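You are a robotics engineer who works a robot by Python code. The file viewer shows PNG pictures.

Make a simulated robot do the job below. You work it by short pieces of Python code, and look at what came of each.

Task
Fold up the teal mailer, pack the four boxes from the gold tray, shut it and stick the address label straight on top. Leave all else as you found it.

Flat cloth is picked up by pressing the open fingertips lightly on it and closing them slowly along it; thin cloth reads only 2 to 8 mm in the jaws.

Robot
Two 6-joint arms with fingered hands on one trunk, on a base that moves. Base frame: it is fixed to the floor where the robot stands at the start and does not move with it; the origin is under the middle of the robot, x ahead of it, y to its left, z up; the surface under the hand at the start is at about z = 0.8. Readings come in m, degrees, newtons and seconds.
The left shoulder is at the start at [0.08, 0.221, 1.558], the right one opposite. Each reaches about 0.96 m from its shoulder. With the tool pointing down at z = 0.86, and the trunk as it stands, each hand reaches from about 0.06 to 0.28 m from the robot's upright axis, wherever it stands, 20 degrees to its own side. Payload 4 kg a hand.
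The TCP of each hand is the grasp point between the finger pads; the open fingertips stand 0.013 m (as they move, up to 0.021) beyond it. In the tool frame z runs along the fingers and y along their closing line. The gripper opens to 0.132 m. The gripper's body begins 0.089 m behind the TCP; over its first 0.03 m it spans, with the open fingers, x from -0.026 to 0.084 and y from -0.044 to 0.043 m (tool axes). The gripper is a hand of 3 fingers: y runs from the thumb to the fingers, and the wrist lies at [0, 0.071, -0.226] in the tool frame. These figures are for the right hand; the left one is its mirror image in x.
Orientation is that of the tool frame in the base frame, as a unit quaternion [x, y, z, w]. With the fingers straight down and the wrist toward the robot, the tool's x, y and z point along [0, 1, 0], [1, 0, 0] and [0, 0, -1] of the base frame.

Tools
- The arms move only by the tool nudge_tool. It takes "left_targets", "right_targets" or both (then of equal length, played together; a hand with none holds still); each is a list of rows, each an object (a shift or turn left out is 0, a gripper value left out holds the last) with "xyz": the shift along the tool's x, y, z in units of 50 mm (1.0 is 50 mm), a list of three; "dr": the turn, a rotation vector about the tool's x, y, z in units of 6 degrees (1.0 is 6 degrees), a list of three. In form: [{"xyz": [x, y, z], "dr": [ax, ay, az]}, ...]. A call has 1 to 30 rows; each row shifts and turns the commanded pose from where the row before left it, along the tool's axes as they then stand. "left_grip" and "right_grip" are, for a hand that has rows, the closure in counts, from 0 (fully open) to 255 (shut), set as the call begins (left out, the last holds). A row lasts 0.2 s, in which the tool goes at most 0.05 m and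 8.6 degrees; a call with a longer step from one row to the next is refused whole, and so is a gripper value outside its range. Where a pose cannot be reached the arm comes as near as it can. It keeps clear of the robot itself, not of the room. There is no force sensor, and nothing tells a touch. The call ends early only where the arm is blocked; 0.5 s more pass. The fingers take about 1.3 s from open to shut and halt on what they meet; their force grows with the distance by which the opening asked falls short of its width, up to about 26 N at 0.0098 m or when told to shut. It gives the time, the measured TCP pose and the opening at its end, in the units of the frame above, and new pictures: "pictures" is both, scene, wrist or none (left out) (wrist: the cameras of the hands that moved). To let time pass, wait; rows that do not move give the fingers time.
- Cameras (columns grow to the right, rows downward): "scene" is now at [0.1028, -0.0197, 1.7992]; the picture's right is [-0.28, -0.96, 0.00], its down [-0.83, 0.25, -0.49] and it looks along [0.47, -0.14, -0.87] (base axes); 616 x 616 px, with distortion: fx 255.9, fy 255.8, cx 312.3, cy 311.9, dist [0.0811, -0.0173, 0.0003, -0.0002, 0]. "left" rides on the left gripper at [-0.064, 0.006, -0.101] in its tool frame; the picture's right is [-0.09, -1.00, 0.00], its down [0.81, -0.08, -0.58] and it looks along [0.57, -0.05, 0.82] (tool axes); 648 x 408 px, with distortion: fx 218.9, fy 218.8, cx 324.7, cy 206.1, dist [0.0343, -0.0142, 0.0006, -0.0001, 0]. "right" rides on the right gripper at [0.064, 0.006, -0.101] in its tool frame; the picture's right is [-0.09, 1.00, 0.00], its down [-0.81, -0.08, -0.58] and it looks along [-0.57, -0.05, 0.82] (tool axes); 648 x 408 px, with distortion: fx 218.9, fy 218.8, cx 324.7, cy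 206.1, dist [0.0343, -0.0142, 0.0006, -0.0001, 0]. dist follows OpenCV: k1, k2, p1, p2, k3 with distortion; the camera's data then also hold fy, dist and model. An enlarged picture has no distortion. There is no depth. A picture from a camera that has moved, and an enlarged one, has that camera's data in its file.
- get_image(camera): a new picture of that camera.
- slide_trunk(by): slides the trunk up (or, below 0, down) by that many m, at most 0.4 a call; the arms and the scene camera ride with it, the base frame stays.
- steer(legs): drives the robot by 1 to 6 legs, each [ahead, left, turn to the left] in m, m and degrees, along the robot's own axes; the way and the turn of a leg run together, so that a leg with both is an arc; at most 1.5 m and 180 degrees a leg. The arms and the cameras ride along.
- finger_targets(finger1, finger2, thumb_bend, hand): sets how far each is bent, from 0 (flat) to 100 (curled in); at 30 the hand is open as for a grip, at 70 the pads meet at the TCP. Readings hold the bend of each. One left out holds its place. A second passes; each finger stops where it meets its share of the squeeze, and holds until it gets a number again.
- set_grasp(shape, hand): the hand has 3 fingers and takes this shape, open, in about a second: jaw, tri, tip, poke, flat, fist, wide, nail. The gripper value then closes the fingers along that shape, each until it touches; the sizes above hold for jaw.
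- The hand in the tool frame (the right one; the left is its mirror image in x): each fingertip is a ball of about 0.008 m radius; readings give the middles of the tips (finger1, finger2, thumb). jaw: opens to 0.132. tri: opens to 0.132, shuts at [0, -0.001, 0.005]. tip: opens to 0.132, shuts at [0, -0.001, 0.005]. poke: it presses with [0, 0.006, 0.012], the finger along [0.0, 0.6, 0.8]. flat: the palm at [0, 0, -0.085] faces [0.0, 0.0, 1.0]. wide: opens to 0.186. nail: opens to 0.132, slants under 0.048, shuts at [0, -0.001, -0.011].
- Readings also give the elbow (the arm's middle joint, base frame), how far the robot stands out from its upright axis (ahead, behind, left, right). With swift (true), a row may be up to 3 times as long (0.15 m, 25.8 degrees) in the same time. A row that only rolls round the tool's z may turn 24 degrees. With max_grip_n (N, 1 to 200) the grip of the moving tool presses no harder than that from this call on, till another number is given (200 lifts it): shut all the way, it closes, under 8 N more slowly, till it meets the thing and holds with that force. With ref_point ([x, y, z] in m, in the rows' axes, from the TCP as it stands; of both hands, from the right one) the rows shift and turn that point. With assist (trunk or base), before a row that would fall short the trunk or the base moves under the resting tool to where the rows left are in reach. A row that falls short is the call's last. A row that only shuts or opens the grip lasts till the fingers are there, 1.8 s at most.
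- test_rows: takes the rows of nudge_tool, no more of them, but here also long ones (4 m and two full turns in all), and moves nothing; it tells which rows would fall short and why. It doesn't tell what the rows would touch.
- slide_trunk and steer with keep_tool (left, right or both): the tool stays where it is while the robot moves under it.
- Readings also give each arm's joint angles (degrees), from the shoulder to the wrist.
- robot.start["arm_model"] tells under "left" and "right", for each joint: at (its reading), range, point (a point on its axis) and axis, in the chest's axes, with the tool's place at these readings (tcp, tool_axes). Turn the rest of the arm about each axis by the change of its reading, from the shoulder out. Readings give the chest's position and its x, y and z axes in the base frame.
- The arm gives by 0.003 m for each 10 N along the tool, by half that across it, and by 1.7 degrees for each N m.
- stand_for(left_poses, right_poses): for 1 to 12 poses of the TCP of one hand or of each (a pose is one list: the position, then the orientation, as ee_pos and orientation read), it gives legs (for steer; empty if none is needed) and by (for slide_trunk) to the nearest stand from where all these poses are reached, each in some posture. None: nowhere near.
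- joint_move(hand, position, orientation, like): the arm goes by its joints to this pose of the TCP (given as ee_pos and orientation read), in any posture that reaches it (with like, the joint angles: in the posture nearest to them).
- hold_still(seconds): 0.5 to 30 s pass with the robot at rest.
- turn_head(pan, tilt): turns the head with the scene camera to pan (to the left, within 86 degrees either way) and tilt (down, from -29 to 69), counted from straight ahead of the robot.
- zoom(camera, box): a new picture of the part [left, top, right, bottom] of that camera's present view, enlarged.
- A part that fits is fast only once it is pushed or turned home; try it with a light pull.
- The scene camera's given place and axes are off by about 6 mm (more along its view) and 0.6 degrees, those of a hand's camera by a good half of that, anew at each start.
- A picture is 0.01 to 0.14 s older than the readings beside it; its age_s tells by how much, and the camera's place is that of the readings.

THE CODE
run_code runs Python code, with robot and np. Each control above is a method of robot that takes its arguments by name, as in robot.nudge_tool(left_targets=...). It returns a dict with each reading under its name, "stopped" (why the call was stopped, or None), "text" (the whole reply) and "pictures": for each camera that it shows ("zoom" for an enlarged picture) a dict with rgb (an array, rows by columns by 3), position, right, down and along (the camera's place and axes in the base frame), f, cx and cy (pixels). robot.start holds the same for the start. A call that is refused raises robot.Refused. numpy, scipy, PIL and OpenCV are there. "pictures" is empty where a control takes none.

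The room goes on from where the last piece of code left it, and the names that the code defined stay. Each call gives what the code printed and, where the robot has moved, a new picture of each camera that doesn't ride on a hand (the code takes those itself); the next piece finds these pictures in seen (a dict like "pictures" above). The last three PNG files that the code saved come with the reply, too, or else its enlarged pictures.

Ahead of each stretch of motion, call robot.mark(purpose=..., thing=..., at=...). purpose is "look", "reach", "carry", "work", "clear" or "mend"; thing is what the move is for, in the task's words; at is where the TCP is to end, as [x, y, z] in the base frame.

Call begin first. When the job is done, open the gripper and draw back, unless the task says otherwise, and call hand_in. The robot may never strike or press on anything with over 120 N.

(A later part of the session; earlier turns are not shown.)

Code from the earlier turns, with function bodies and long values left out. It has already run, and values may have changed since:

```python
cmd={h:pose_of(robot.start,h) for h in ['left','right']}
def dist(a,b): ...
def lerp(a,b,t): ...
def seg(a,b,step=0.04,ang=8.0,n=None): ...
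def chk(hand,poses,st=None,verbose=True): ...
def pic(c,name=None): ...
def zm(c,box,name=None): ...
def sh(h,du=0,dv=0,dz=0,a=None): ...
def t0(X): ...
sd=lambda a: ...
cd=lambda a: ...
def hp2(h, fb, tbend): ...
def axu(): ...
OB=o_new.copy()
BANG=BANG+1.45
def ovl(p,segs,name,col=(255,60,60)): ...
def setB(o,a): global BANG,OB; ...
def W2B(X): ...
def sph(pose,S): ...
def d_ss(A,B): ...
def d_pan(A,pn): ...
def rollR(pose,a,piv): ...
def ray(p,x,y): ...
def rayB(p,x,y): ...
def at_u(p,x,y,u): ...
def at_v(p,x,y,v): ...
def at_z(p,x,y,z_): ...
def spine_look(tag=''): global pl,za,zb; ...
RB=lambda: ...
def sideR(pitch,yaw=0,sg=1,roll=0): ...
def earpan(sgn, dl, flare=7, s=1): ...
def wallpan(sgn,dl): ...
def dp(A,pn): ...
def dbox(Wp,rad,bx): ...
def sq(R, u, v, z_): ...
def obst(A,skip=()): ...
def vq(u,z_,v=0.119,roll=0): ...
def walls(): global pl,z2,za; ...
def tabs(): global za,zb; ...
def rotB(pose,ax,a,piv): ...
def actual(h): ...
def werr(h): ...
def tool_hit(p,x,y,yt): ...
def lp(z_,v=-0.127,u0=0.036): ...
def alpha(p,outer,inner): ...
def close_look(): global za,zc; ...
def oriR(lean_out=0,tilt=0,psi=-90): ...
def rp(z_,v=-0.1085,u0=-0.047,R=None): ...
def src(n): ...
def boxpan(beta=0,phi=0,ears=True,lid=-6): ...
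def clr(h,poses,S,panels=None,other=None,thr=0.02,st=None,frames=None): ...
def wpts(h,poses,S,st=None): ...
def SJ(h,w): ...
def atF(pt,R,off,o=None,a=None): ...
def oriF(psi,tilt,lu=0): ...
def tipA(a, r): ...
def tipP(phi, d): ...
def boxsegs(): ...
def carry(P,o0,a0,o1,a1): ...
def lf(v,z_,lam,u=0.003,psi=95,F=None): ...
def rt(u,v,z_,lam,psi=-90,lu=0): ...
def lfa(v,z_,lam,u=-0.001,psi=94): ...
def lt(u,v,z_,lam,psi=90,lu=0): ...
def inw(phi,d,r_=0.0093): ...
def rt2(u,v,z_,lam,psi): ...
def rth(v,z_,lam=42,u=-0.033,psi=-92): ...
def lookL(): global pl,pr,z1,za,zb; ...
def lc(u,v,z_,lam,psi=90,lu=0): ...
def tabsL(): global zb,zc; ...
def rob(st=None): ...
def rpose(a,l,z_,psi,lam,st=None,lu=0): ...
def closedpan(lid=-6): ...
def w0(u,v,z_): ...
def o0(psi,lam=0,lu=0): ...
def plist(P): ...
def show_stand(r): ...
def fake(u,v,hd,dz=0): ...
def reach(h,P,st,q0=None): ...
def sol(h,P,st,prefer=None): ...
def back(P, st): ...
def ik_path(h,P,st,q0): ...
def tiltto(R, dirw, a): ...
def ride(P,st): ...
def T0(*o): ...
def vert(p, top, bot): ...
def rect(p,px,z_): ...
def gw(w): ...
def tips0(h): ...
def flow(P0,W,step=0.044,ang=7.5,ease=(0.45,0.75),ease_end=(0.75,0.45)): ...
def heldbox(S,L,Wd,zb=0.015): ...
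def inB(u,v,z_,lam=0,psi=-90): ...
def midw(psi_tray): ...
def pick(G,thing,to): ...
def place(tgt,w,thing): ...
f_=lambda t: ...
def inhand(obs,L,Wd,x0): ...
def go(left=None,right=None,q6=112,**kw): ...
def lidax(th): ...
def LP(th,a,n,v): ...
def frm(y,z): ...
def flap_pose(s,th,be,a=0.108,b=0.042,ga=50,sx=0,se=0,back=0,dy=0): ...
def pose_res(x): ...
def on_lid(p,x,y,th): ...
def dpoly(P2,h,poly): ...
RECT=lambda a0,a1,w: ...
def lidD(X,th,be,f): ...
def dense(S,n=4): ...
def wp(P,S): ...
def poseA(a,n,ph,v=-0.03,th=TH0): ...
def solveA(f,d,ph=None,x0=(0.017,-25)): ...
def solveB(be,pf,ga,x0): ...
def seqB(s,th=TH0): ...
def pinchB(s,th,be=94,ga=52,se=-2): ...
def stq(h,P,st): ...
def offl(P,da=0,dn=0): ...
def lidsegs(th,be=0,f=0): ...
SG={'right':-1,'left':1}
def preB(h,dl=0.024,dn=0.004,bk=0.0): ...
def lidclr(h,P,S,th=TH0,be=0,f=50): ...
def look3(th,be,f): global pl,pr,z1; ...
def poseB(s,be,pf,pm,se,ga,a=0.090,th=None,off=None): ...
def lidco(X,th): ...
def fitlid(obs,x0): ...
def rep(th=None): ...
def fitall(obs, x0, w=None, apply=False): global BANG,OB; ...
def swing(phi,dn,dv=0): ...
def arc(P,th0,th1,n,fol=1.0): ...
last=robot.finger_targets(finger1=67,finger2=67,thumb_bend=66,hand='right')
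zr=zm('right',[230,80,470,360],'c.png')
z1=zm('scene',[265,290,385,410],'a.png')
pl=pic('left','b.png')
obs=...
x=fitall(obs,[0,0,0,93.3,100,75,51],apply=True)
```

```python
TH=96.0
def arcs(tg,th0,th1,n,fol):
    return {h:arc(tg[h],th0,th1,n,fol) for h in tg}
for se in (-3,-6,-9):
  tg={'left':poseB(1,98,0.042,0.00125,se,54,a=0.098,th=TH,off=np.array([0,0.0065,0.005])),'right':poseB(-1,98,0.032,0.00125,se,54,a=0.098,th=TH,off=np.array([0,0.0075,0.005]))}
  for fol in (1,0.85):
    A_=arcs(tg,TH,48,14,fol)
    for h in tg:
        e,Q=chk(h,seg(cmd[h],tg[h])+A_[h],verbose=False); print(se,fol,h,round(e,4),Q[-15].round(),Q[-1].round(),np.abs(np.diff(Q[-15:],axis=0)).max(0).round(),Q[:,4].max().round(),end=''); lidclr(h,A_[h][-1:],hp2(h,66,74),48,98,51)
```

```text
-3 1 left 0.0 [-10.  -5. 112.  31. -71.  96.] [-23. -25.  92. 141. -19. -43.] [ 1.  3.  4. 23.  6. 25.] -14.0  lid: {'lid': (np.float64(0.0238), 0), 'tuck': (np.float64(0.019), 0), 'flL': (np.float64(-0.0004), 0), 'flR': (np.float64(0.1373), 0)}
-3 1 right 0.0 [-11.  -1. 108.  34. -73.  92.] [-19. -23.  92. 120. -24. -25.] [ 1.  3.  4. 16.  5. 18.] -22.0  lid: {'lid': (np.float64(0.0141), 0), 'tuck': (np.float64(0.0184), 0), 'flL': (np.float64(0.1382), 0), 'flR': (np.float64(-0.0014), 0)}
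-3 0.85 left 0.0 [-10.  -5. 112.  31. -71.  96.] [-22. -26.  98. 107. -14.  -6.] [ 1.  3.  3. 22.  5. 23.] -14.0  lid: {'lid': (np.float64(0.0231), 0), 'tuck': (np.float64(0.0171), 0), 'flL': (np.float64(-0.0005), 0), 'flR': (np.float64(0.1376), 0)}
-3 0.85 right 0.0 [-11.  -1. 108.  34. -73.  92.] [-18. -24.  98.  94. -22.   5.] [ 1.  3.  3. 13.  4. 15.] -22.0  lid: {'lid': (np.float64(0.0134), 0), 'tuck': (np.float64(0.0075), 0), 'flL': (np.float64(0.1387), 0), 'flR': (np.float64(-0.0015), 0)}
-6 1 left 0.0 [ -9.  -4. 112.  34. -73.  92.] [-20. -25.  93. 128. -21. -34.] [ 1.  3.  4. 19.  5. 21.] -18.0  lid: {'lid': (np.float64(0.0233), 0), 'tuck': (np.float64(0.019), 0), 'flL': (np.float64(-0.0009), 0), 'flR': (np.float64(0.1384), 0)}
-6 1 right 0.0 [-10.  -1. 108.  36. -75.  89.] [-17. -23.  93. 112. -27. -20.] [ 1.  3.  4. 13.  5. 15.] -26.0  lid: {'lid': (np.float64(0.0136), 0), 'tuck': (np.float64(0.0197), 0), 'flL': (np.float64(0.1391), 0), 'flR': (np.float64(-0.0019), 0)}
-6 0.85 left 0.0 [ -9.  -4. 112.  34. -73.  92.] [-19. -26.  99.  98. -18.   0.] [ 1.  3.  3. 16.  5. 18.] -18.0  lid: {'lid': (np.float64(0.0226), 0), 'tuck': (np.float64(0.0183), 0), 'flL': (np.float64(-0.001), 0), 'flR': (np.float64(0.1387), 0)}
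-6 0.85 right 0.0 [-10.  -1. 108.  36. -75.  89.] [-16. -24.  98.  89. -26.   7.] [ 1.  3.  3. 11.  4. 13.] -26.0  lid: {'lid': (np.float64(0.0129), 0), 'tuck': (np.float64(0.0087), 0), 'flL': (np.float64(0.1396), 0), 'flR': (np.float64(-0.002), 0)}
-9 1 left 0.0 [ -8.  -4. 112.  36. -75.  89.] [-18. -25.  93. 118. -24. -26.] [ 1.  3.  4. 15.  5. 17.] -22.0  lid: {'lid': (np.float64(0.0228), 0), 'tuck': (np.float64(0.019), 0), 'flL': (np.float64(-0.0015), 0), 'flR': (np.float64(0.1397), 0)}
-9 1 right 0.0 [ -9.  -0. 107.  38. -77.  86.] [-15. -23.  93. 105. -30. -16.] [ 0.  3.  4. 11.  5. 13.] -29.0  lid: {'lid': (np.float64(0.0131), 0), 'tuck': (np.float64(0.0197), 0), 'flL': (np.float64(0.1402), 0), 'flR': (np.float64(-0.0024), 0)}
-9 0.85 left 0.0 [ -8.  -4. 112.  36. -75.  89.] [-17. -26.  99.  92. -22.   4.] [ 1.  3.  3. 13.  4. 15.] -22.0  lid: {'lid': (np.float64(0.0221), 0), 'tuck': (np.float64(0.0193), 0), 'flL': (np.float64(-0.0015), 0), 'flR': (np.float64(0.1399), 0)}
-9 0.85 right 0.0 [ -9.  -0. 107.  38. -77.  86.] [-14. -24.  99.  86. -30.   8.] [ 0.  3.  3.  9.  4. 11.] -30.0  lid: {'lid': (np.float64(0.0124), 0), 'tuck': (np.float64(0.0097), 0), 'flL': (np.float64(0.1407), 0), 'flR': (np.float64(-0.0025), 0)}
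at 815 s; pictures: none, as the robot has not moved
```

```python
se=-6
tg={'left':poseB(1,98,0.042,0.00125,se,54,a=0.098,th=TH,off=np.array([0,0.0065,0.005])),'right':poseB(-1,98,0.032,0.00125,se,54,a=0.098,th=TH,off=np.array([0,0.0075,0.005]))}
PL=[lerp(cmd['left'],tg['left'],t) for t in (0.15,0.38,0.62,0.85,1,1)]; PR=[lerp(cmd['right'],tg['right'],t) for t in (0.03,0.2,0.45,0.7,0.9,1)]
for h,P in (('left',PL),('right',PR)):
    print(h,[[lidco(p[0]+p[1]@np.array(t),TH)[1:].tolist() for t in last[h+'_fingertips'][:2]] for p in (P[0],P[2],P[-1])])
robot.mark(purpose='work',thing='side flaps of the mailer lid',at=list(map(float,tg['right'][0])))
r=go(left=PL,right=PR); rep()
z1=zm('scene',[265,290,385,410],'a.png'); zl=zm('left',[200,90,440,370],'b.png'); zr=zm('right',[230,80,470,360],'c.png')
```

```text
left [[[0.0348, 0.1043], [0.0512, 0.0923]], [[0.0329, 0.1085], [0.0518, 0.1002]], [[0.0317, 0.1114], [0.0519, 0.1063]]]
right [[[0.0169, -0.1268], [0.0331, -0.1249]], [[0.0194, -0.1208], [0.0359, -0.119]], [[0.0227, -0.1129], [0.0396, -0.1112]]]
left [0.6769 0.1645 0.9785] err [ 0.3 -0.1 -0.8] 0.4deg w 0.047 bend [66.0, 71.0, 48.0] q [-9.4, -5.0, 0.0, 112.5, 33.4, -72.1, 92.9]
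right [ 0.6182 -0.0194  0.979 ] err [-1.3 -0.4  0.7] 0.2deg w 0.0135 bend [67.0, 65.0, 67.0] q [-10.1, -1.4, 0.0, 108.7, 36.0, -74.4, 89.0]
t 816.6 stopped None
left (array([ 0.3,  0. , -0.8]), array([ 0.2 , -0.08,  0.35])) [66.0, 71.0, 48.0] 0.047 
    [0.1013 0.044  0.0958] [[0.1051, 0.0313, 0.1115], [0.0919, 0.0529, 0.1022], [0.0989, 0.0406, 0.05]]
right (array([-1. , -0.8,  0.7]), array([ 0.01, -0.06, -0.18])) [67.0, 65.0, 67.0] 0.0135 
    [ 0.1026  0.0357 -0.097 ] [[0.1048, 0.0229, -0.1103], [0.0867, 0.0384, -0.108], [0.0992, 0.033, -0.0856]]
at 817 s; pictures: scene, a.png, b.png, c.png
```

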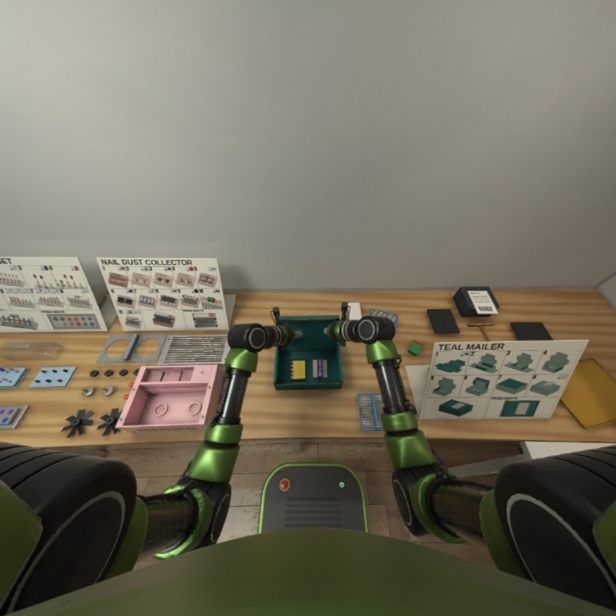

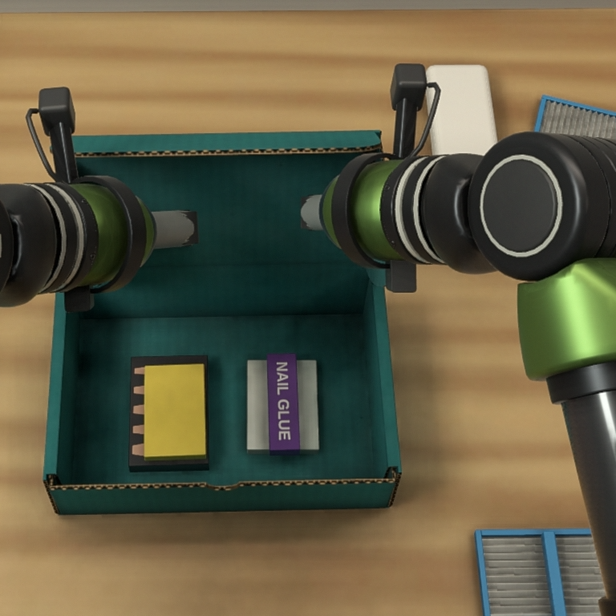

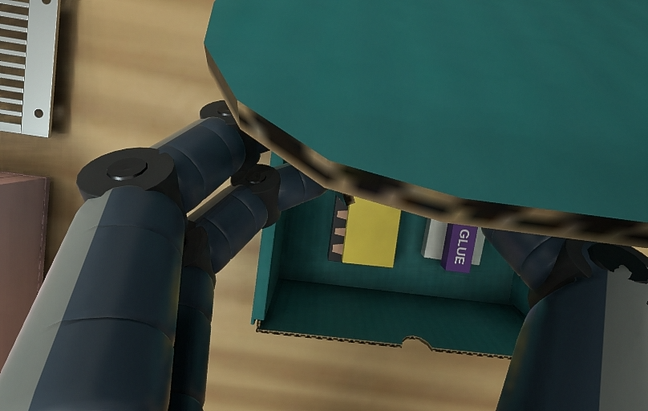

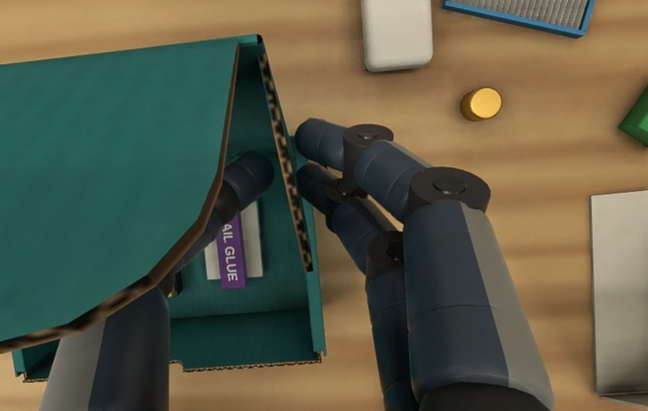

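```python
obs=[(z1,(58,515),('b',-0.0778,0.1185,0)),(z1,(391,507),('b',-0.0778,-0.1185,0)),(z1,(44,477),('b',-0.0765,0.1195,0.0765)),(z1,(401,470),('b',-0.0765,-0.1195,0.0765)),
(z1,(381,130),('l',0.150,-0.108)),(zr,(261,35),('l',0.150,-0.108)),(zr,(326,353),('b',-0.0765,-0.1195,0.0765)),(zl,(252,322),('b',-0.0765,0.1195,0.0765)),
(zr,(310,270),('L',('f',-1,0.141,0.003),('f',-1,0.119,0.064)))]
x=fitall(obs,[0,0,0,96,115,85,51],apply=True); TH=x[3]; rep(); print(BANG)
def bet(h,th=None):
    th=TH if th is None else th; P,R=actual(h); out=[]
    for t in last[h+'_fingertips'][:2]:
        a,n,v=lidco(P+R@np.array(t),th); q=SG[h]*v-0.107; out.append(round(np.degrees(np.arctan2(n,q)+np.arcsin(0.0093/np.hypot(q,n))),1))
    return out
print(bet('left'),bet('right'))
pl=pic('left'); ovl(pl,lidsegs(TH,115,51),'b.png')
```

```text
[ -1.3  11.6  -1.4  95.9 115.   83.4  51. ] [[1, 0], [-1, 1], [0, -1], [1, -1], [1, 1], [0, 0], [-1, -2], [-2, 2], [0, 0]]
left (array([ 0.3,  0. , -0.8]), array([ 0.2 , -0.08,  0.35])) [66.0, 71.0, 48.0] 0.047 
    [0.1012 0.0447 0.0854] [[0.105, 0.0323, 0.1014], [0.0919, 0.0537, 0.0915], [0.099, 0.0402, 0.0397]]
right (array([-1. , -0.9,  0.7]), array([ 0.01, -0.06, -0.18])) [67.0, 65.0, 67.0] 0.0135 
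    [ 0.1031  0.0317 -0.1072] [[0.1053, 0.0186, -0.1202], [0.0872, 0.0342, -0.1183], [0.0996, 0.0292, -0.0957]]
-21.604707452816807
[np.float64(116.3), np.float64(115.7)] [np.float64(78.7), np.float64(86.7)]
at 817 s; pictures: b.png
```

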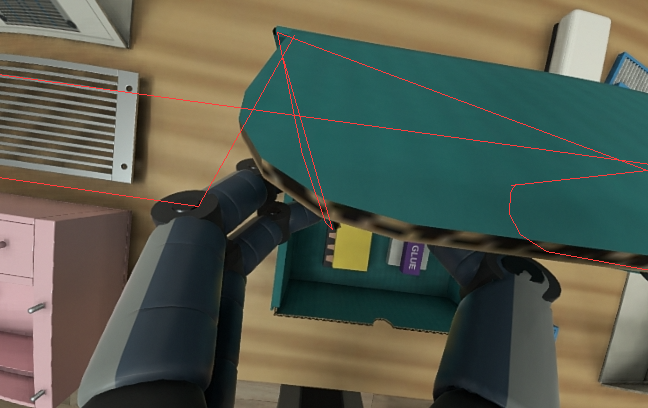

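```python
R1=sh('right',-0.001,0.009,0); L1=sh('left',0,0.0105,0)
PR=[lerp(cmd['right'],R1,t) for t in (0.3,0.7,1,1,1,1)]; PL=[lerp(cmd['left'],L1,t) for t in (0,0,0,0.3,0.7,1)]
r=go(left=PL,right=PR,left_grip=gw(0.014),right_grip=gw(0.014),max_grip_n=14); rep(); print(bet('left'),bet('right'),last['left_shape'])
z1=zm('scene',[265,290,385,410],'a.png'); zl=zm('left',[200,10,440,370],'b.png'); zr=zm('right',[230,80,470,360],'c.png')
```

```text
left [0.681  0.1742 0.9801] err [ 0.6 -0.2  0.8] 0.1deg w 0.0134 bend [70.0, 73.0, 64.0] q [-7.5, -5.1, 0.0, 112.7, 34.7, -73.5, 91.1]
right [ 0.6196 -0.0099  0.9798] err [-2.3  0.3  1.5] 0.2deg w 0.0138 bend [66.0, 66.0, 65.0] q [-11.4, -1.4, 0.0, 108.7, 35.3, -73.7, 90.2]
t 818.4 stopped None
left (array([0.6, 0.1, 0.8]), array([ 0.04, -0.11,  0.08])) [70.0, 73.0, 64.0] 0.0134 
    [0.1028 0.0446 0.0959] [[0.1067, 0.0332, 0.1054], [0.0939, 0.0535, 0.0973], [0.1024, 0.0423, 0.081]]
right (array([-2.2, -0.5,  1.5]), array([ 0.12, -0.04, -0.15])) [66.0, 66.0, 65.0] 0.0138 
    [ 0.1037  0.0339 -0.0978] [[0.106, 0.0211, -0.1131], [0.0924, 0.0406, -0.1126], [0.1004, 0.031, -0.0818]]
[np.float64(109.0), np.float64(110.1)] [np.float64(98.9), np.float64(95.3)] jaw
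at 818 s; pictures: scene, a.png, b.png, c.png
```

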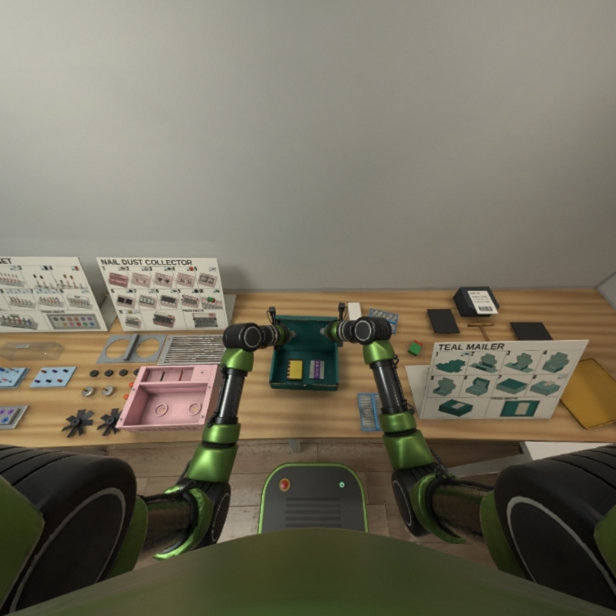

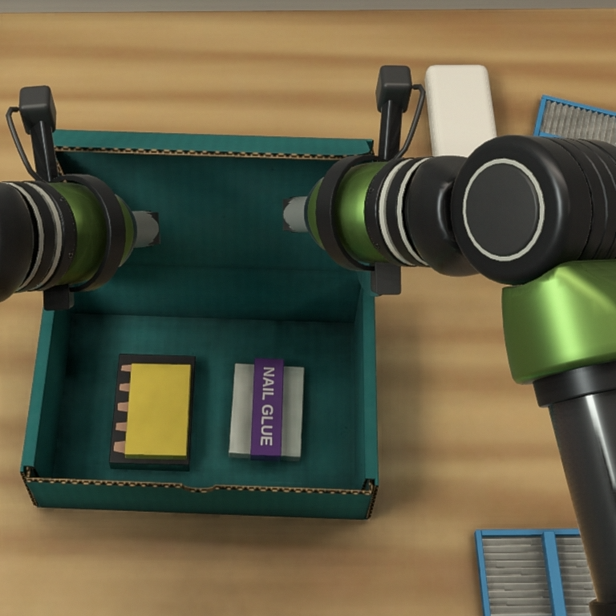

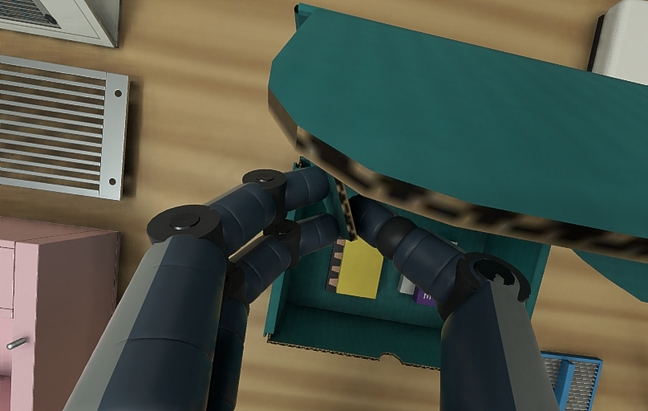

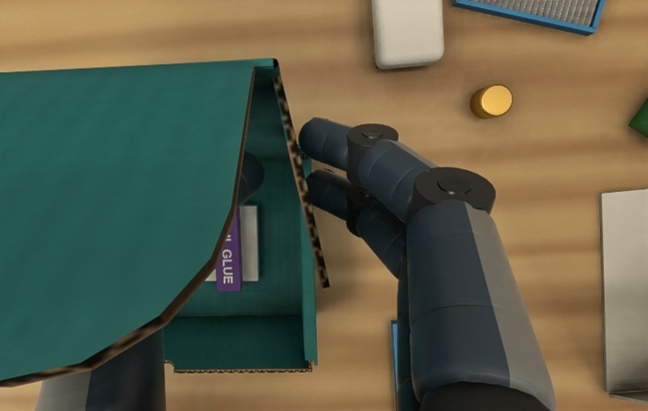

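```python
obs=[(z1,(37,507),('b',-0.0778,0.1185,0)),(z1,(369,520),('b',-0.0778,-0.1185,0)),(z1,(22,468),('b',-0.0765,0.1195,0.0765)),(z1,(378,481),('b',-0.0765,-0.1195,0.0765)),
(z1,(374,140),('l',0.150,-0.108)),(zr,(277,59),('l',0.150,-0.108)),(zr,(317,362),('b',-0.0765,-0.1195,0.0765)),(zl,(264,335),('b',-0.0765,0.1195,0.0765)),(zl,(297,5),('l',0.150,0.108)),
(zr,(326,286),('L',('f',-1,0.141,0.003),('f',-1,0.119,0.064))),(zl,(353,238),('L',('f',1,0.141,0.003),('f',1,0.119,0.064)))]
x=fitall(obs,[0,0,0,96,115,85,51],apply=True); TH=x[3]; rep(); print(BANG,t0(OB)); print(bet('left'),bet('right'))
```

```text
[ -1.   12.   -3.8  96.1 117.1  78.1  51. ] [[-1, -1], [-2, 1], [-2, -1], [-1, 2], [1, 1], [-1, -3], [-3, -2], [-1, 0], [3, 4], [0, 0], [0, 0]]
left (array([0.6, 0.1, 0.8]), array([ 0.05, -0.11,  0.08])) [70.0, 73.0, 64.0] 0.0134 
    [0.1022 0.0497 0.0871] [[0.106, 0.0389, 0.0973], [0.0932, 0.0586, 0.0878], [0.1019, 0.0463, 0.0723]]
right (array([-2.2, -0.7,  1.5]), array([ 0.12, -0.04, -0.15])) [66.0, 66.0, 65.0] 0.0138 
    [ 0.1044  0.0262 -0.1055] [[0.1069, 0.0124, -0.1199], [0.0932, 0.0319, -0.1208], [0.1011, 0.0243, -0.0893]]
-25.421378803207944 [[-0.0118 -0.0318  0.    ]]
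[np.float64(117.4), np.float64(116.8)] [np.float64(75.2), np.float64(82.1)]
at 818 s; pictures: none, as the robot has not moved
```

```python
e_,n_,V_=lidax(TH)
P0=cmd['right']; F2=P0[0]+P0[1]@np.array(last['right_fingertips'][1]); THB=np.array([0,-0.059,0.0045])
def swingR(phi,dv=0,dn=0):
    p=rotB(P0,np.cross(-V_,n_),phi,F2); return (p[0]+dn*n_+dv*V_,p[1])
PR=[swingR(24*t,d) for t,d in ((0.15,0),(0.4,0),(0.65,0.002),(0.85,0.006),(0.97,0.010),(1,0.012))]
for p in PR: print([lidco(p[0]+p[1]@np.array(t),TH).tolist() for t in last['right_fingertips'][:2]+[THB]]); lidclr('right',[p],hp2('right',66,40),TH,80,45)
chk('right',PR)
```

```text
[[0.1057, 0.01, -0.1204], [0.092, 0.0295, -0.1202], [0.0989, 0.0198, -0.0463]]
  lid: {'lid': (np.float64(0.0074), 0), 'tuck': (np.float64(0.013), 0), 'flL': (np.float64(0.1457), 0), 'flR': (np.float64(-0.0016), 0)}
[[0.1057, 0.0102, -0.1225], [0.092, 0.0295, -0.1202], [0.0989, 0.0121, -0.0477]]
  lid: {'lid': (np.float64(0.003), 0), 'tuck': (np.float64(0.0097), 0), 'flL': (np.float64(0.1448), 0), 'flR': (np.float64(-0.0017), 0)}
[[0.1057, 0.0105, -0.1225], [0.092, 0.0295, -0.1182], [0.0989, 0.0047, -0.048]]
  lid: {'lid': (np.float64(-0.0045), 0), 'tuck': (np.float64(0.0058), 0), 'flL': (np.float64(0.1405), 0), 'flR': (np.float64(-0.0036), 0)}
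[[0.1057, 0.0109, -0.12], [0.092, 0.0295, -0.1142], [0.0989, -0.0011, -0.0463]]
  lid: {'lid': (np.float64(-0.0086), 0), 'tuck': (np.float64(0.0022), 0), 'flL': (np.float64(0.1353), 0), 'flR': (np.float64(-0.0076), 0)}
[[0.1057, 0.0112, -0.117], [0.092, 0.0295, -0.1102], [0.0989, -0.0045, -0.0439]]
  lid: {'lid': (np.float64(-0.009), 0), 'tuck': (np.float64(-0.0001), 0), 'flL': (np.float64(0.1308), 0), 'flR': (np.float64(-0.0094), 0)}
[[0.1057, 0.0113, -0.1152], [0.092, 0.0295, -0.1082], [0.0989, -0.0053, -0.0423]]
  lid: {'lid': (np.float64(-0.0097), 0), 'tuck': (np.float64(-0.0007), 0), 'flL': (np.float64(0.1287), 0), 'flR': (np.float64(-0.0097), 0)}
right n 6 worst 0.0000 min [-22.  -1. 106.  10. -72.  94.] max [-13.   1. 108.  32. -62. 122.] end [-22.   1. 106.  10. -62. 122.]
at 818 s; pictures: none, as the robot has not moved
```

```python
robot.mark(purpose='work',thing='right side flap of the mailer lid',at=list(map(float,PR[-1][0])))
last=robot.finger_targets(thumb_bend=40,hand='right'); rep()
print(last['right_fingertips'])
```

```text
left (array([0.4, 0.4, 0.8]), array([ 0.05, -0.11,  0.08])) [64.0, 65.0, 66.0] 0.0134 
    [0.1022 0.0498 0.0874] [[0.104, 0.0392, 0.1061], [0.0905, 0.0574, 0.1009], [0.0984, 0.0454, 0.0718]]
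right (array([-2.1, -0.5,  1.4]), array([ 0.12, -0.04, -0.15])) [66.0, 67.0, 40.0] 0.0584 
    [ 0.1043  0.0261 -0.1054] [[0.1068, 0.0124, -0.1198], [0.0934, 0.0331, -0.1191], [0.0997, 0.0258, -0.0476]]
[[0.0119, 0.0151, 0.0057], [-0.0127, 0.0132, 0.0044], [0.0003, -0.0577, 0.0054]]
at 820 s; pictures: scene
```

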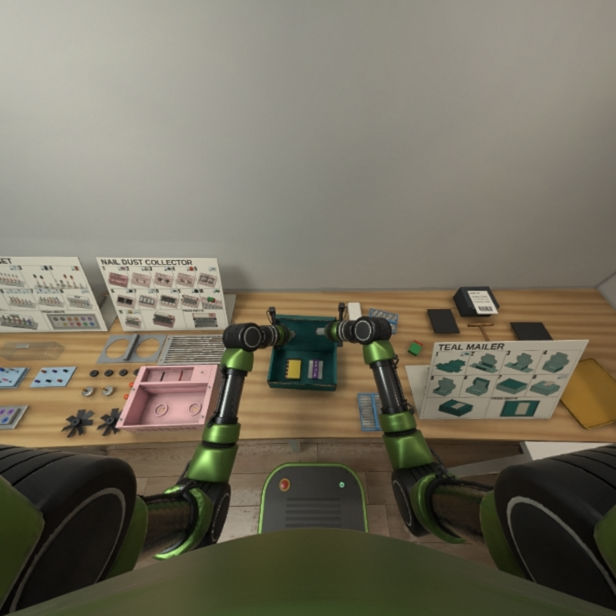

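```python
z1=zm('scene',[255,290,375,410],'a.png'); zl=zm('left',[200,0,440,370],'b.png'); zr=zm('right',[230,80,470,360],'c.png')
```

```text
at 820 s; pictures: a.png, b.png, c.png
```

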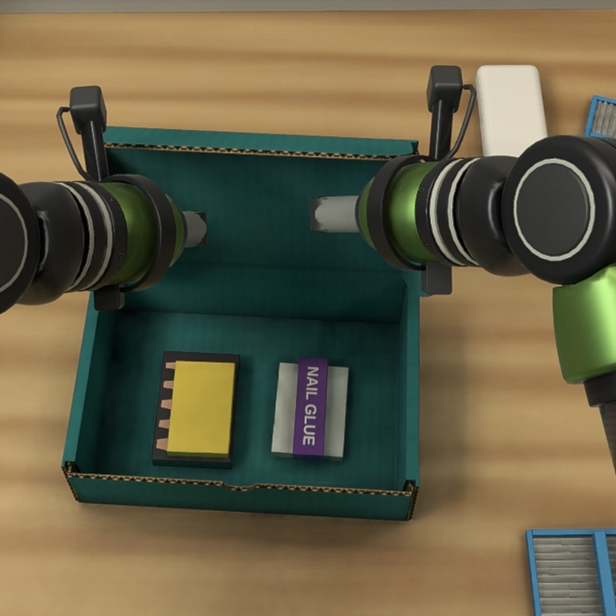

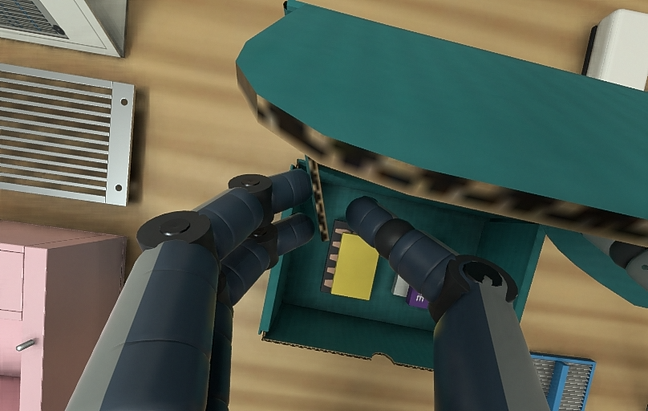

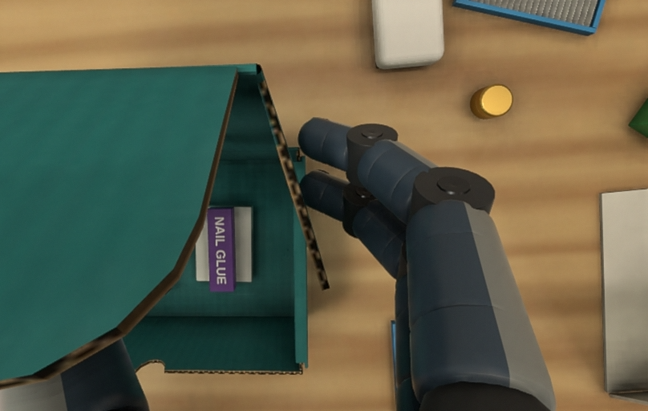

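```python
obs=[(z1,(77,503),('b',-0.0778,0.1185,0)),(z1,(409,521),('b',-0.0778,-0.1185,0)),(z1,(62,462),('b',-0.0765,0.1195,0.0765)),(z1,(418,482),('b',-0.0765,-0.1195,0.0765)),
(z1,(418,141),('l',0.150,-0.108)),(zr,(260,65),('l',0.150,-0.108)),(zr,(307,365),('b',-0.0765,-0.1195,0.0765)),(zl,(259,332),('b',-0.0765,0.1195,0.0765)),(zl,(286,1),('l',0.150,0.108)),
(zr,(326,289),('L',('f',-1,0.141,0.003),('f',-1,0.119,0.064))),(zl,(325,240),('L',('f',1,0.141,0.003),('f',1,0.119,0.064)))]
x=fitall(obs,[0,0,0,96,105,75,51],apply=True); TH=x[3]; rep(); print(BANG,t0(OB)); print(bet('left'),bet('right'))
ovl(zl,lidsegs(TH,x[4],38),'b.png'); ovl(zr,lidsegs(TH,x[5],38),'c.png')
```

```text
[  0.8   6.1  -1.1  96.2 111.2  73.5  51. ] [[0, -2], [-2, 1], [-2, -1], [-1, 2], [1, 1], [-1, -3], [-3, -2], [-1, 1], [3, 4], [0, 0], [0, 0]]
left (array([0.4, 0.4, 0.8]), array([ 0.05, -0.11,  0.08])) [64.0, 65.0, 66.0] 0.0134 
    [0.1019 0.0522 0.082 ] [[0.1037, 0.042, 0.1009], [0.0902, 0.06, 0.0954], [0.0981, 0.0475, 0.0665]]
right (array([-2.1, -0.6,  1.4]), array([ 0.12, -0.03, -0.15])) [66.0, 67.0, 40.0] 0.0584 
    [ 0.1044  0.0248 -0.1102] [[0.107, 0.0108, -0.1243], [0.0935, 0.0315, -0.124], [0.0997, 0.0255, -0.0525]]
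-26.52525935422688 [[-0.0106 -0.0258  0.    ]]
[np.float64(110.9), np.float64(109.7)] [np.float64(59.1), np.float64(76.7)]
at 820 s; pictures: b.png, c.png
```

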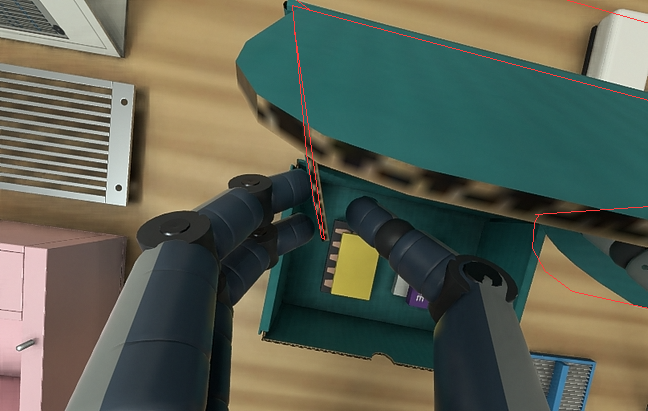

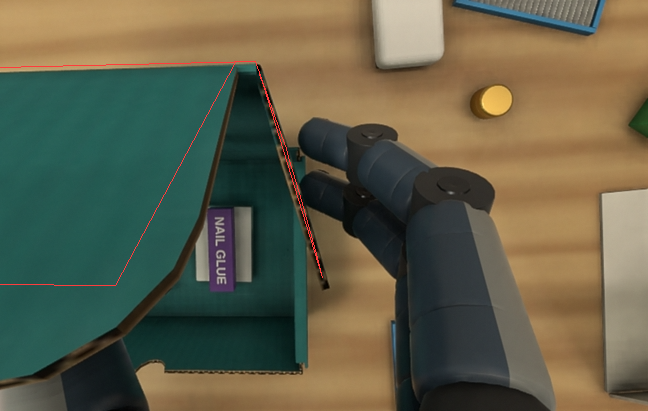

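```python
robot.mark(purpose='mend',thing='side flaps of the mailer lid',at=list(map(float,cmd['left'][0])))
last=robot.finger_targets(thumb_bend=52,hand='left'); rep()
def tipc(s,be,b,gap=0,a=0.091):
    r_=0.0093+gap; return LP(TH,a,b*sd(be)-r_*cd(be),s*(0.107+b*cd(be)+r_*sd(be)))
RF={h:poseB(SG[h],94,0.04,0,0,54,th=TH)[1] for h in SG}
F2o={h:np.array(last[h+'_fingertips'][1]) for h in SG}
def pf2(h,X,R): return (X-R@F2o[h],R)
def rl(h,t): return lerp(cmd[h],(cmd[h][0],RF[h]),t)[1]
PL=[pf2('left',tipc(1,be,b,g),rl('left',t)) for be,b,g,t in ((104,0.060,0,0.1),(92,0.060,0,0.3),(78,0.060,0,0.5),(64,0.060,0,0.7),(54,0.058,0.002,0.9),(54,0.046,0.002,1))]
PR=[pf2('right',tipc(-1,be,b,g,0.092),rl('right',t)) for be,b,g,t in ((73,0.034,0,0.1),(66,0.034,0,0.3),(57,0.034,0,0.5),(47,0.034,0,0.7),(38,0.038,0.002,0.9),(38,0.052,0.002,1))]
for h,P in (('left',PL),('right',PR)):
    print(h,[round(dist(a,b)[0],4) for a,b in zip([cmd[h]]+P,P)],dist(cmd[h],P[-1])); chk(h,P)
lidclr('left',PL[-2:],hp2('left',65,52),TH,59,51); lidclr('right',PR[-2:],hp2('right',66,40),TH,42,51)
for h,P in (('left',PL),('right',PR)): print([lidco(P[-2][0]+P[-2][1]@np.array(t),TH).tolist() for t in last[h+'_fingertips']])
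```

```text
left (array([0.5, 0.4, 0.6]), array([ 0.05, -0.11,  0.08])) [66.0, 66.0, 53.0] 0.0399 
    [0.1017 0.052  0.0821] [[0.1039, 0.0418, 0.0988], [0.09, 0.0599, 0.0955], [0.0989, 0.0442, 0.0446]]
right (array([-2.1, -0.6,  1.4]), array([ 0.12, -0.03, -0.15])) [66.0, 67.0, 40.0] 0.0585 
    [ 0.1044  0.0248 -0.1102] [[0.107, 0.0108, -0.1243], [0.0935, 0.0315, -0.124], [0.1007, 0.0266, -0.0525]]
left [np.float64(0.0066), np.float64(0.0126), np.float64(0.0146), np.float64(0.0146), np.float64(0.0126), np.float64(0.012)] (np.float64(0.05551962137581731), np.float64(4.321152892450389))
left n 6 worst 0.0000 min [ -6.  -5. 107.  36. -82.  80.] max [  3.   0. 112.  41. -75.  90.] end [  2.   0. 107.  41. -81.  81.]
right [np.float64(0.0025), np.float64(0.0047), np.float64(0.006), np.float64(0.0066), np.float64(0.0084), np.float64(0.014)] (np.float64(0.033625264155758124), np.float64(8.294910801310335))
right n 6 worst 0.0000 min [-11.  -1. 106.  32. -74.  91.] max [ -9.   0. 108.  35. -70.  95.] end [ -9.  -1. 108.  32. -71.  95.]
  lid: {'lid': (np.float64(0.0089), 1), 'tuck': (np.float64(0.0098), 1), 'flL': (np.float64(0.007), 1), 'flR': (np.float64(0.1699), 1)}
  lid: {'lid': (np.float64(-0.009), 0), 'tuck': (np.float64(-0.0051), 0), 'flL': (np.float64(0.1689), 0), 'flR': (np.float64(0.0029), 0)}
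[[0.1049, 0.0219, 0.1522], [0.091, 0.0403, 0.1502], [0.0994, 0.0281, 0.0983]]
[[0.1054, -0.006, -0.1469], [0.092, 0.0145, -0.1439], [0.0997, 0.0005, -0.0737]]
at 821 s; pictures: scene
```

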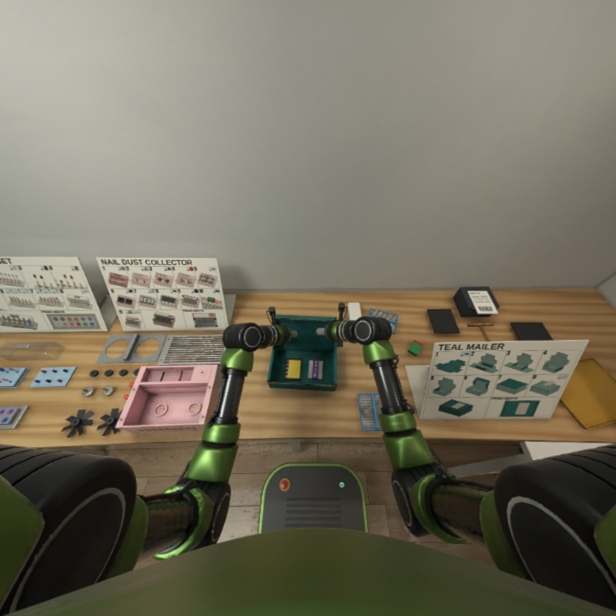

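```python
PR=[pf2('right',LP(TH,0.092,n,-(0.107+q)),rl('right',t)) for q,n,t in ((0.0185,0.030,0.05),(0.022,0.027,0.15),(0.028,0.024,0.3),(0.036,0.023,0.5),(0.044,0.024,0.75),(0.049,0.0255,1))]
for p in PR: print([lidco(p[0]+p[1]@np.array(t),TH).tolist() for t in last['right_fingertips']])
lidclr('right',PR,hp2('right',66,40),TH,42,51)
r=go(left=PL,right=PR); rep()
z1=zm('scene',[255,290,375,410],'a.png'); zl=zm('left',[200,0,540,370],'b.png'); zr=zm('right',[130,50,470,360],'c.png')
```

```text
[[0.1055, 0.0093, -0.1259], [0.092, 0.03, -0.1255], [0.099, 0.0248, -0.054]]
[[0.1055, 0.0063, -0.1297], [0.092, 0.027, -0.129], [0.0991, 0.0207, -0.0576]]
[[0.1055, 0.0033, -0.1361], [0.092, 0.024, -0.135], [0.0992, 0.0162, -0.0638]]
[[0.1054, 0.0023, -0.1448], [0.092, 0.023, -0.143], [0.0994, 0.0131, -0.072]]
[[0.1054, 0.0034, -0.1536], [0.092, 0.024, -0.151], [0.0996, 0.0116, -0.0805]]
[[0.1054, 0.005, -0.1593], [0.092, 0.0255, -0.156], [0.0998, 0.0105, -0.086]]
  lid: {'lid': (np.float64(0.001), 5), 'tuck': (np.float64(0.0042), 2), 'flL': (np.float64(0.1527), 0), 'flR': (np.float64(-0.0108), 1)}
left [0.7275 0.2028 0.9779] err [ 0.1 -1.2  0.2] 0.2deg w 0.0364 bend [68.0, 66.0, 53.0] q [1.3, 0.0, 0.0, 107.2, 40.6, -81.0, 80.8]
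right [ 0.6102 -0.0417  0.9784] err [-1.6  1.2  1. ] 0.2deg w 0.0595 bend [66.0, 69.0, 41.0] q [-9.0, -2.5, 0.0, 109.9, 32.1, -71.1, 94.9]
t 823.0 stopped None
left (array([ 0.6, -1. ,  0.2]), array([ 0.14, -0.04, -0.11])) [68.0, 66.0, 53.0] 0.0364 
    [0.1028 0.0231 0.1281] [[0.1066, 0.0112, 0.1409], [0.0913, 0.0299, 0.1422], [0.0995, 0.0182, 0.0902]]
right (array([-2. ,  0.4,  1. ]), array([0.11, 0.11, 0.07])) [66.0, 69.0, 41.0] 0.0595 
    [ 0.1038  0.019  -0.143 ] [[0.1061, 0.007, -0.159], [0.0934, 0.0269, -0.1524], [0.1003, 0.0112, -0.0844]]
at 823 s; pictures: scene, a.png, b.png, c.png
```

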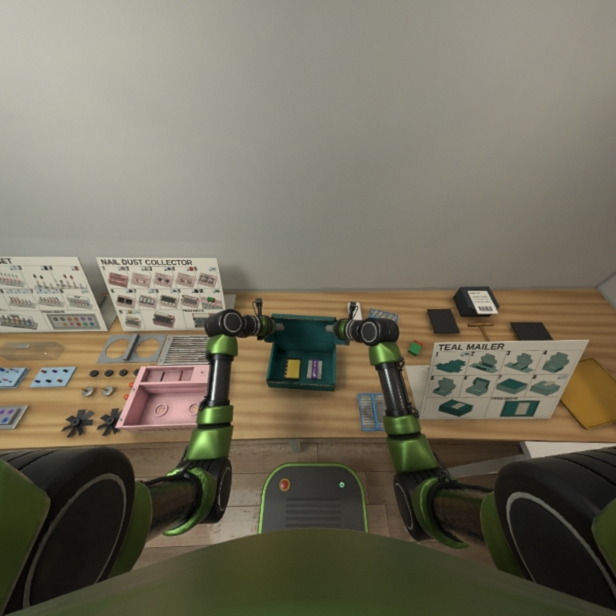

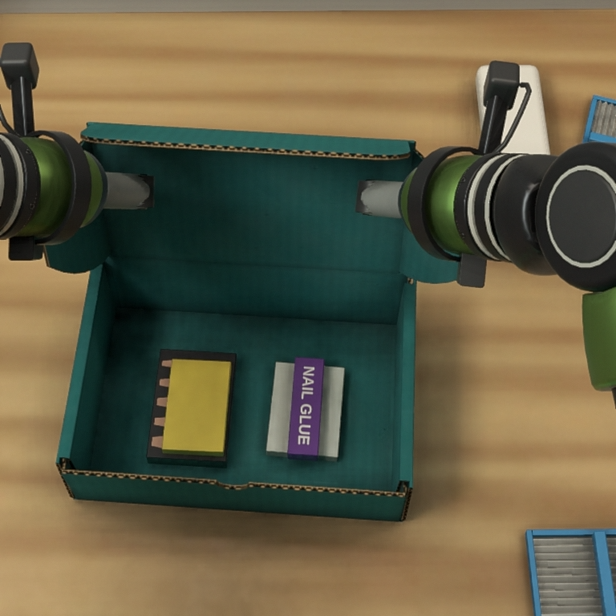

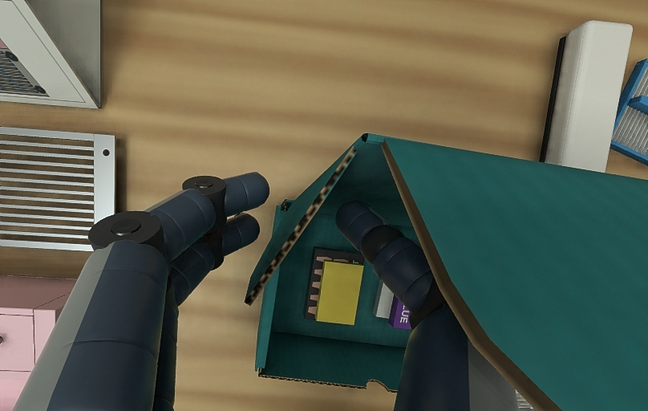

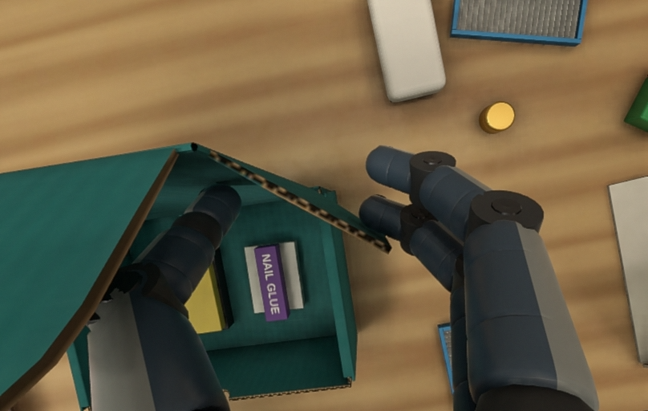

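```python
obs=[(z1,(72,499),('b',-0.0778,0.1185,0)),(z1,(404,521),('b',-0.0778,-0.1185,0)),(z1,(57,458),('b',-0.0765,0.1195,0.0765)),(z1,(412,482),('b',-0.0765,-0.1195,0.0765)),
(z1,(415,142),('l',0.150,-0.108)),(z1,(87,122),('l',0.150,0.108)),(zr,(194,143),('l',0.150,-0.108)),(zr,(357,378),('b',-0.0765,-0.1195,0.0765)),(zl,(256,368),('b',-0.0765,0.1195,0.0765)),(zl,(364,134),('l',0.150,0.108)),
(zr,(388,250),('L',('f',-1,0.141,0.003),('f',-1,0.119,0.064))),(zl,(247,303),('L',('f',1,0.141,0.003),('f',1,0.119,0.064)))]
x=fitall(obs,[0,0,0,96,60,42,51],apply=True); TH=x[3]; rep(); print(BANG,t0(OB)); print(bet('left'),bet('right'),last['left_fingertips'],last['right_fingertips'])
ovl(zl,lidsegs(TH,x[4],51),'b.png'); ovl(zr,lidsegs(TH,x[5],51),'c.png')
```

```text
[ 1.4  2.9 -0.5 96.  66.2 39.5 51. ] [[1, -1], [-2, 1], [-1, 0], [-1, 1], [1, 0], [0, 0], [4, -3], [-5, -2], [-2, 1], [-2, 2], [0, 0], [0, 0]]
left (array([ 0.7, -1. ,  0.2]), array([ 0.14, -0.04, -0.11])) [68.0, 66.0, 53.0] 0.0364 
    [0.1026 0.0253 0.1258] [[0.1063, 0.0135, 0.1387], [0.0911, 0.0323, 0.1399], [0.0993, 0.0201, 0.0879]]
right (array([-2. ,  0.3,  1. ]), array([0.11, 0.11, 0.07])) [66.0, 69.0, 41.0] 0.0595 
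    [ 0.1038  0.0189 -0.1453] [[0.1061, 0.0068, -0.1611], [0.0935, 0.0268, -0.1547], [0.1002, 0.0116, -0.0866]]
-27.006383315299992 [[-0.0089 -0.0231  0.    ]]
[np.float64(38.7), np.float64(56.1)] [np.float64(17.0), np.float64(39.1)] [[-0.0125, 0.0119, 0.0045], [0.0115, 0.0145, 0.0059], [0.0, -0.0382, 0.004]] [[0.0119, 0.0151, 0.0057], [-0.012, 0.0099, 0.0041], [0.0009, -0.059, 0.0051]]
at 823 s; pictures: b.png, c.png
```

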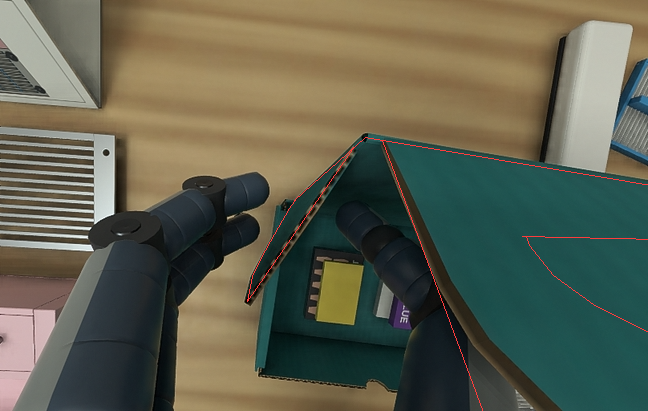

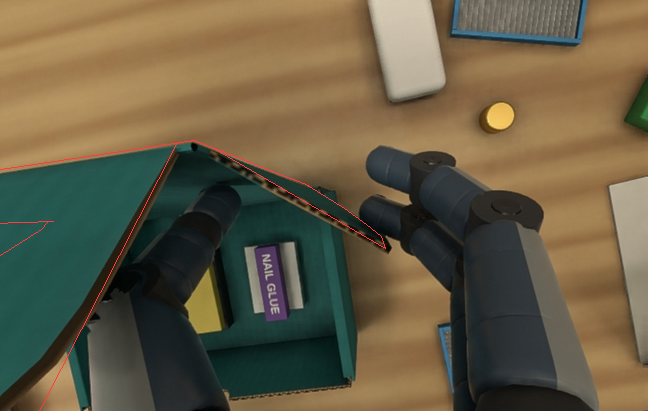

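```python
F2o={h:np.array(last[h+'_fingertips'][1]) for h in SG}
RF={'left':poseB(1,95,0.04,0,0,54,th=TH)[1],'right':poseB(-1,92,0.04,0,0,54,th=TH)[1]}
def betp(h,p,th=None):
    th=TH if th is None else th; out=[]
    for t in last[h+'_fingertips'][:2]:
        a,n,v=lidco(p[0]+p[1]@np.array(t),th); q=SG[h]*v-0.107; out.append((round(float(np.degrees(np.arctan2(n,q)+np.arcsin(0.0093/np.hypot(q,n)))),1),float(n)))
    return out
TT=(0.1,0.25,0.45,0.65,0.85,0.96,1)
PL=[pf2('left',tipc(1,be,0.049),rl('left',t)) for be,t in zip((62,69,76,83,89,93,95),TT)]
PR=[pf2('right',tipc(-1,be,0.052,0,0.092),rl('right',t)) for be,t in zip((44,54,66,79,90,97,100),TT)]
for h,P in (('left',PL),('right',PR)):
    print(h,[round(float(dist(a,b)[0]),4) for a,b in zip([cmd[h]]+P,P)],[betp(h,p) for p in P[-3:]]); chk(h,P)
robot.mark(purpose='work',thing='side flaps of the mailer lid',at=list(map(float,PR[-1][0])))
r=go(left=PL,right=PR); rep(); print(bet('left'),bet('right'))
z1=zm('scene',[255,290,375,410],'a.png'); zl=zm('left',[200,0,440,370],'b.png'); zr=zm('right',[200,0,440,370],'c.png')
```

```text
left [0.0065, 0.0061, 0.0061, 0.0061, 0.0052, 0.0035, 0.0017] [[(90.2, 0.0301), (88.9, 0.0488)], [(96.8, 0.0307), (93.0, 0.0494)], [(100.0, 0.0309), (95.0, 0.0496)]]
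left n 7 worst 0.0000 min [ -3.  -2. 108.  39. -81.  81.] max [  1.  -0. 110.  41. -78.  85.] end [ -3.  -2. 110.  39. -78.  85.]
right [0.0064, 0.0093, 0.0111, 0.012, 0.0102, 0.0065, 0.0028] [[(79.6, 0.0319), (90.0, 0.052)], [(90.9, 0.0327), (97.0, 0.0527)], [(95.8, 0.0327), (100.0, 0.0528)]]
right n 7 worst 0.0000 min [-17.  -4. 110.  28. -71.  96.] max [-10.  -2. 112.  32. -68. 101.] end [-17.  -4. 111.  28. -68. 101.]
left [0.7014 0.1862 0.9795] err [ 1.8  0.4 -0.1] 0.2deg w 0.0394 bend [66.0, 65.0, 53.0] q [-3.2, -2.8, 0.0, 110.4, 38.3, -78.1, 84.8]
right [0.6061 0.0135 0.9785] err [-2.4  0.7 -1.2] 0.3deg w 0.0591 bend [66.0, 67.0, 40.0] q [-17.1, -4.3, 0.0, 112.1, 28.1, -68.3, 101.2]
t 824.7 stopped None
left (array([ 1.4,  1.1, -0.1]), array([0.1 , 0.05, 0.12])) [66.0, 65.0, 53.0] 0.0394 
    [0.1026 0.0411 0.0992] [[0.1058, 0.0301, 0.1155], [0.0911, 0.0482, 0.1131], [0.0993, 0.0354, 0.0614]]
right (array([-2.4, -0.5, -1.2]), array([-0.01,  0.27,  0.06])) [66.0, 67.0, 40.0] 0.0591 
    [ 0.1009  0.0475 -0.0979] [[0.1032, 0.035, -0.1135], [0.0905, 0.0545, -0.111], [0.0983, 0.0427, -0.0392]]
[np.float64(91.5), np.float64(93.8)] [np.float64(94.6), np.float64(95.6)]
at 825 s; pictures: scene, a.png, b.png, c.png
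```

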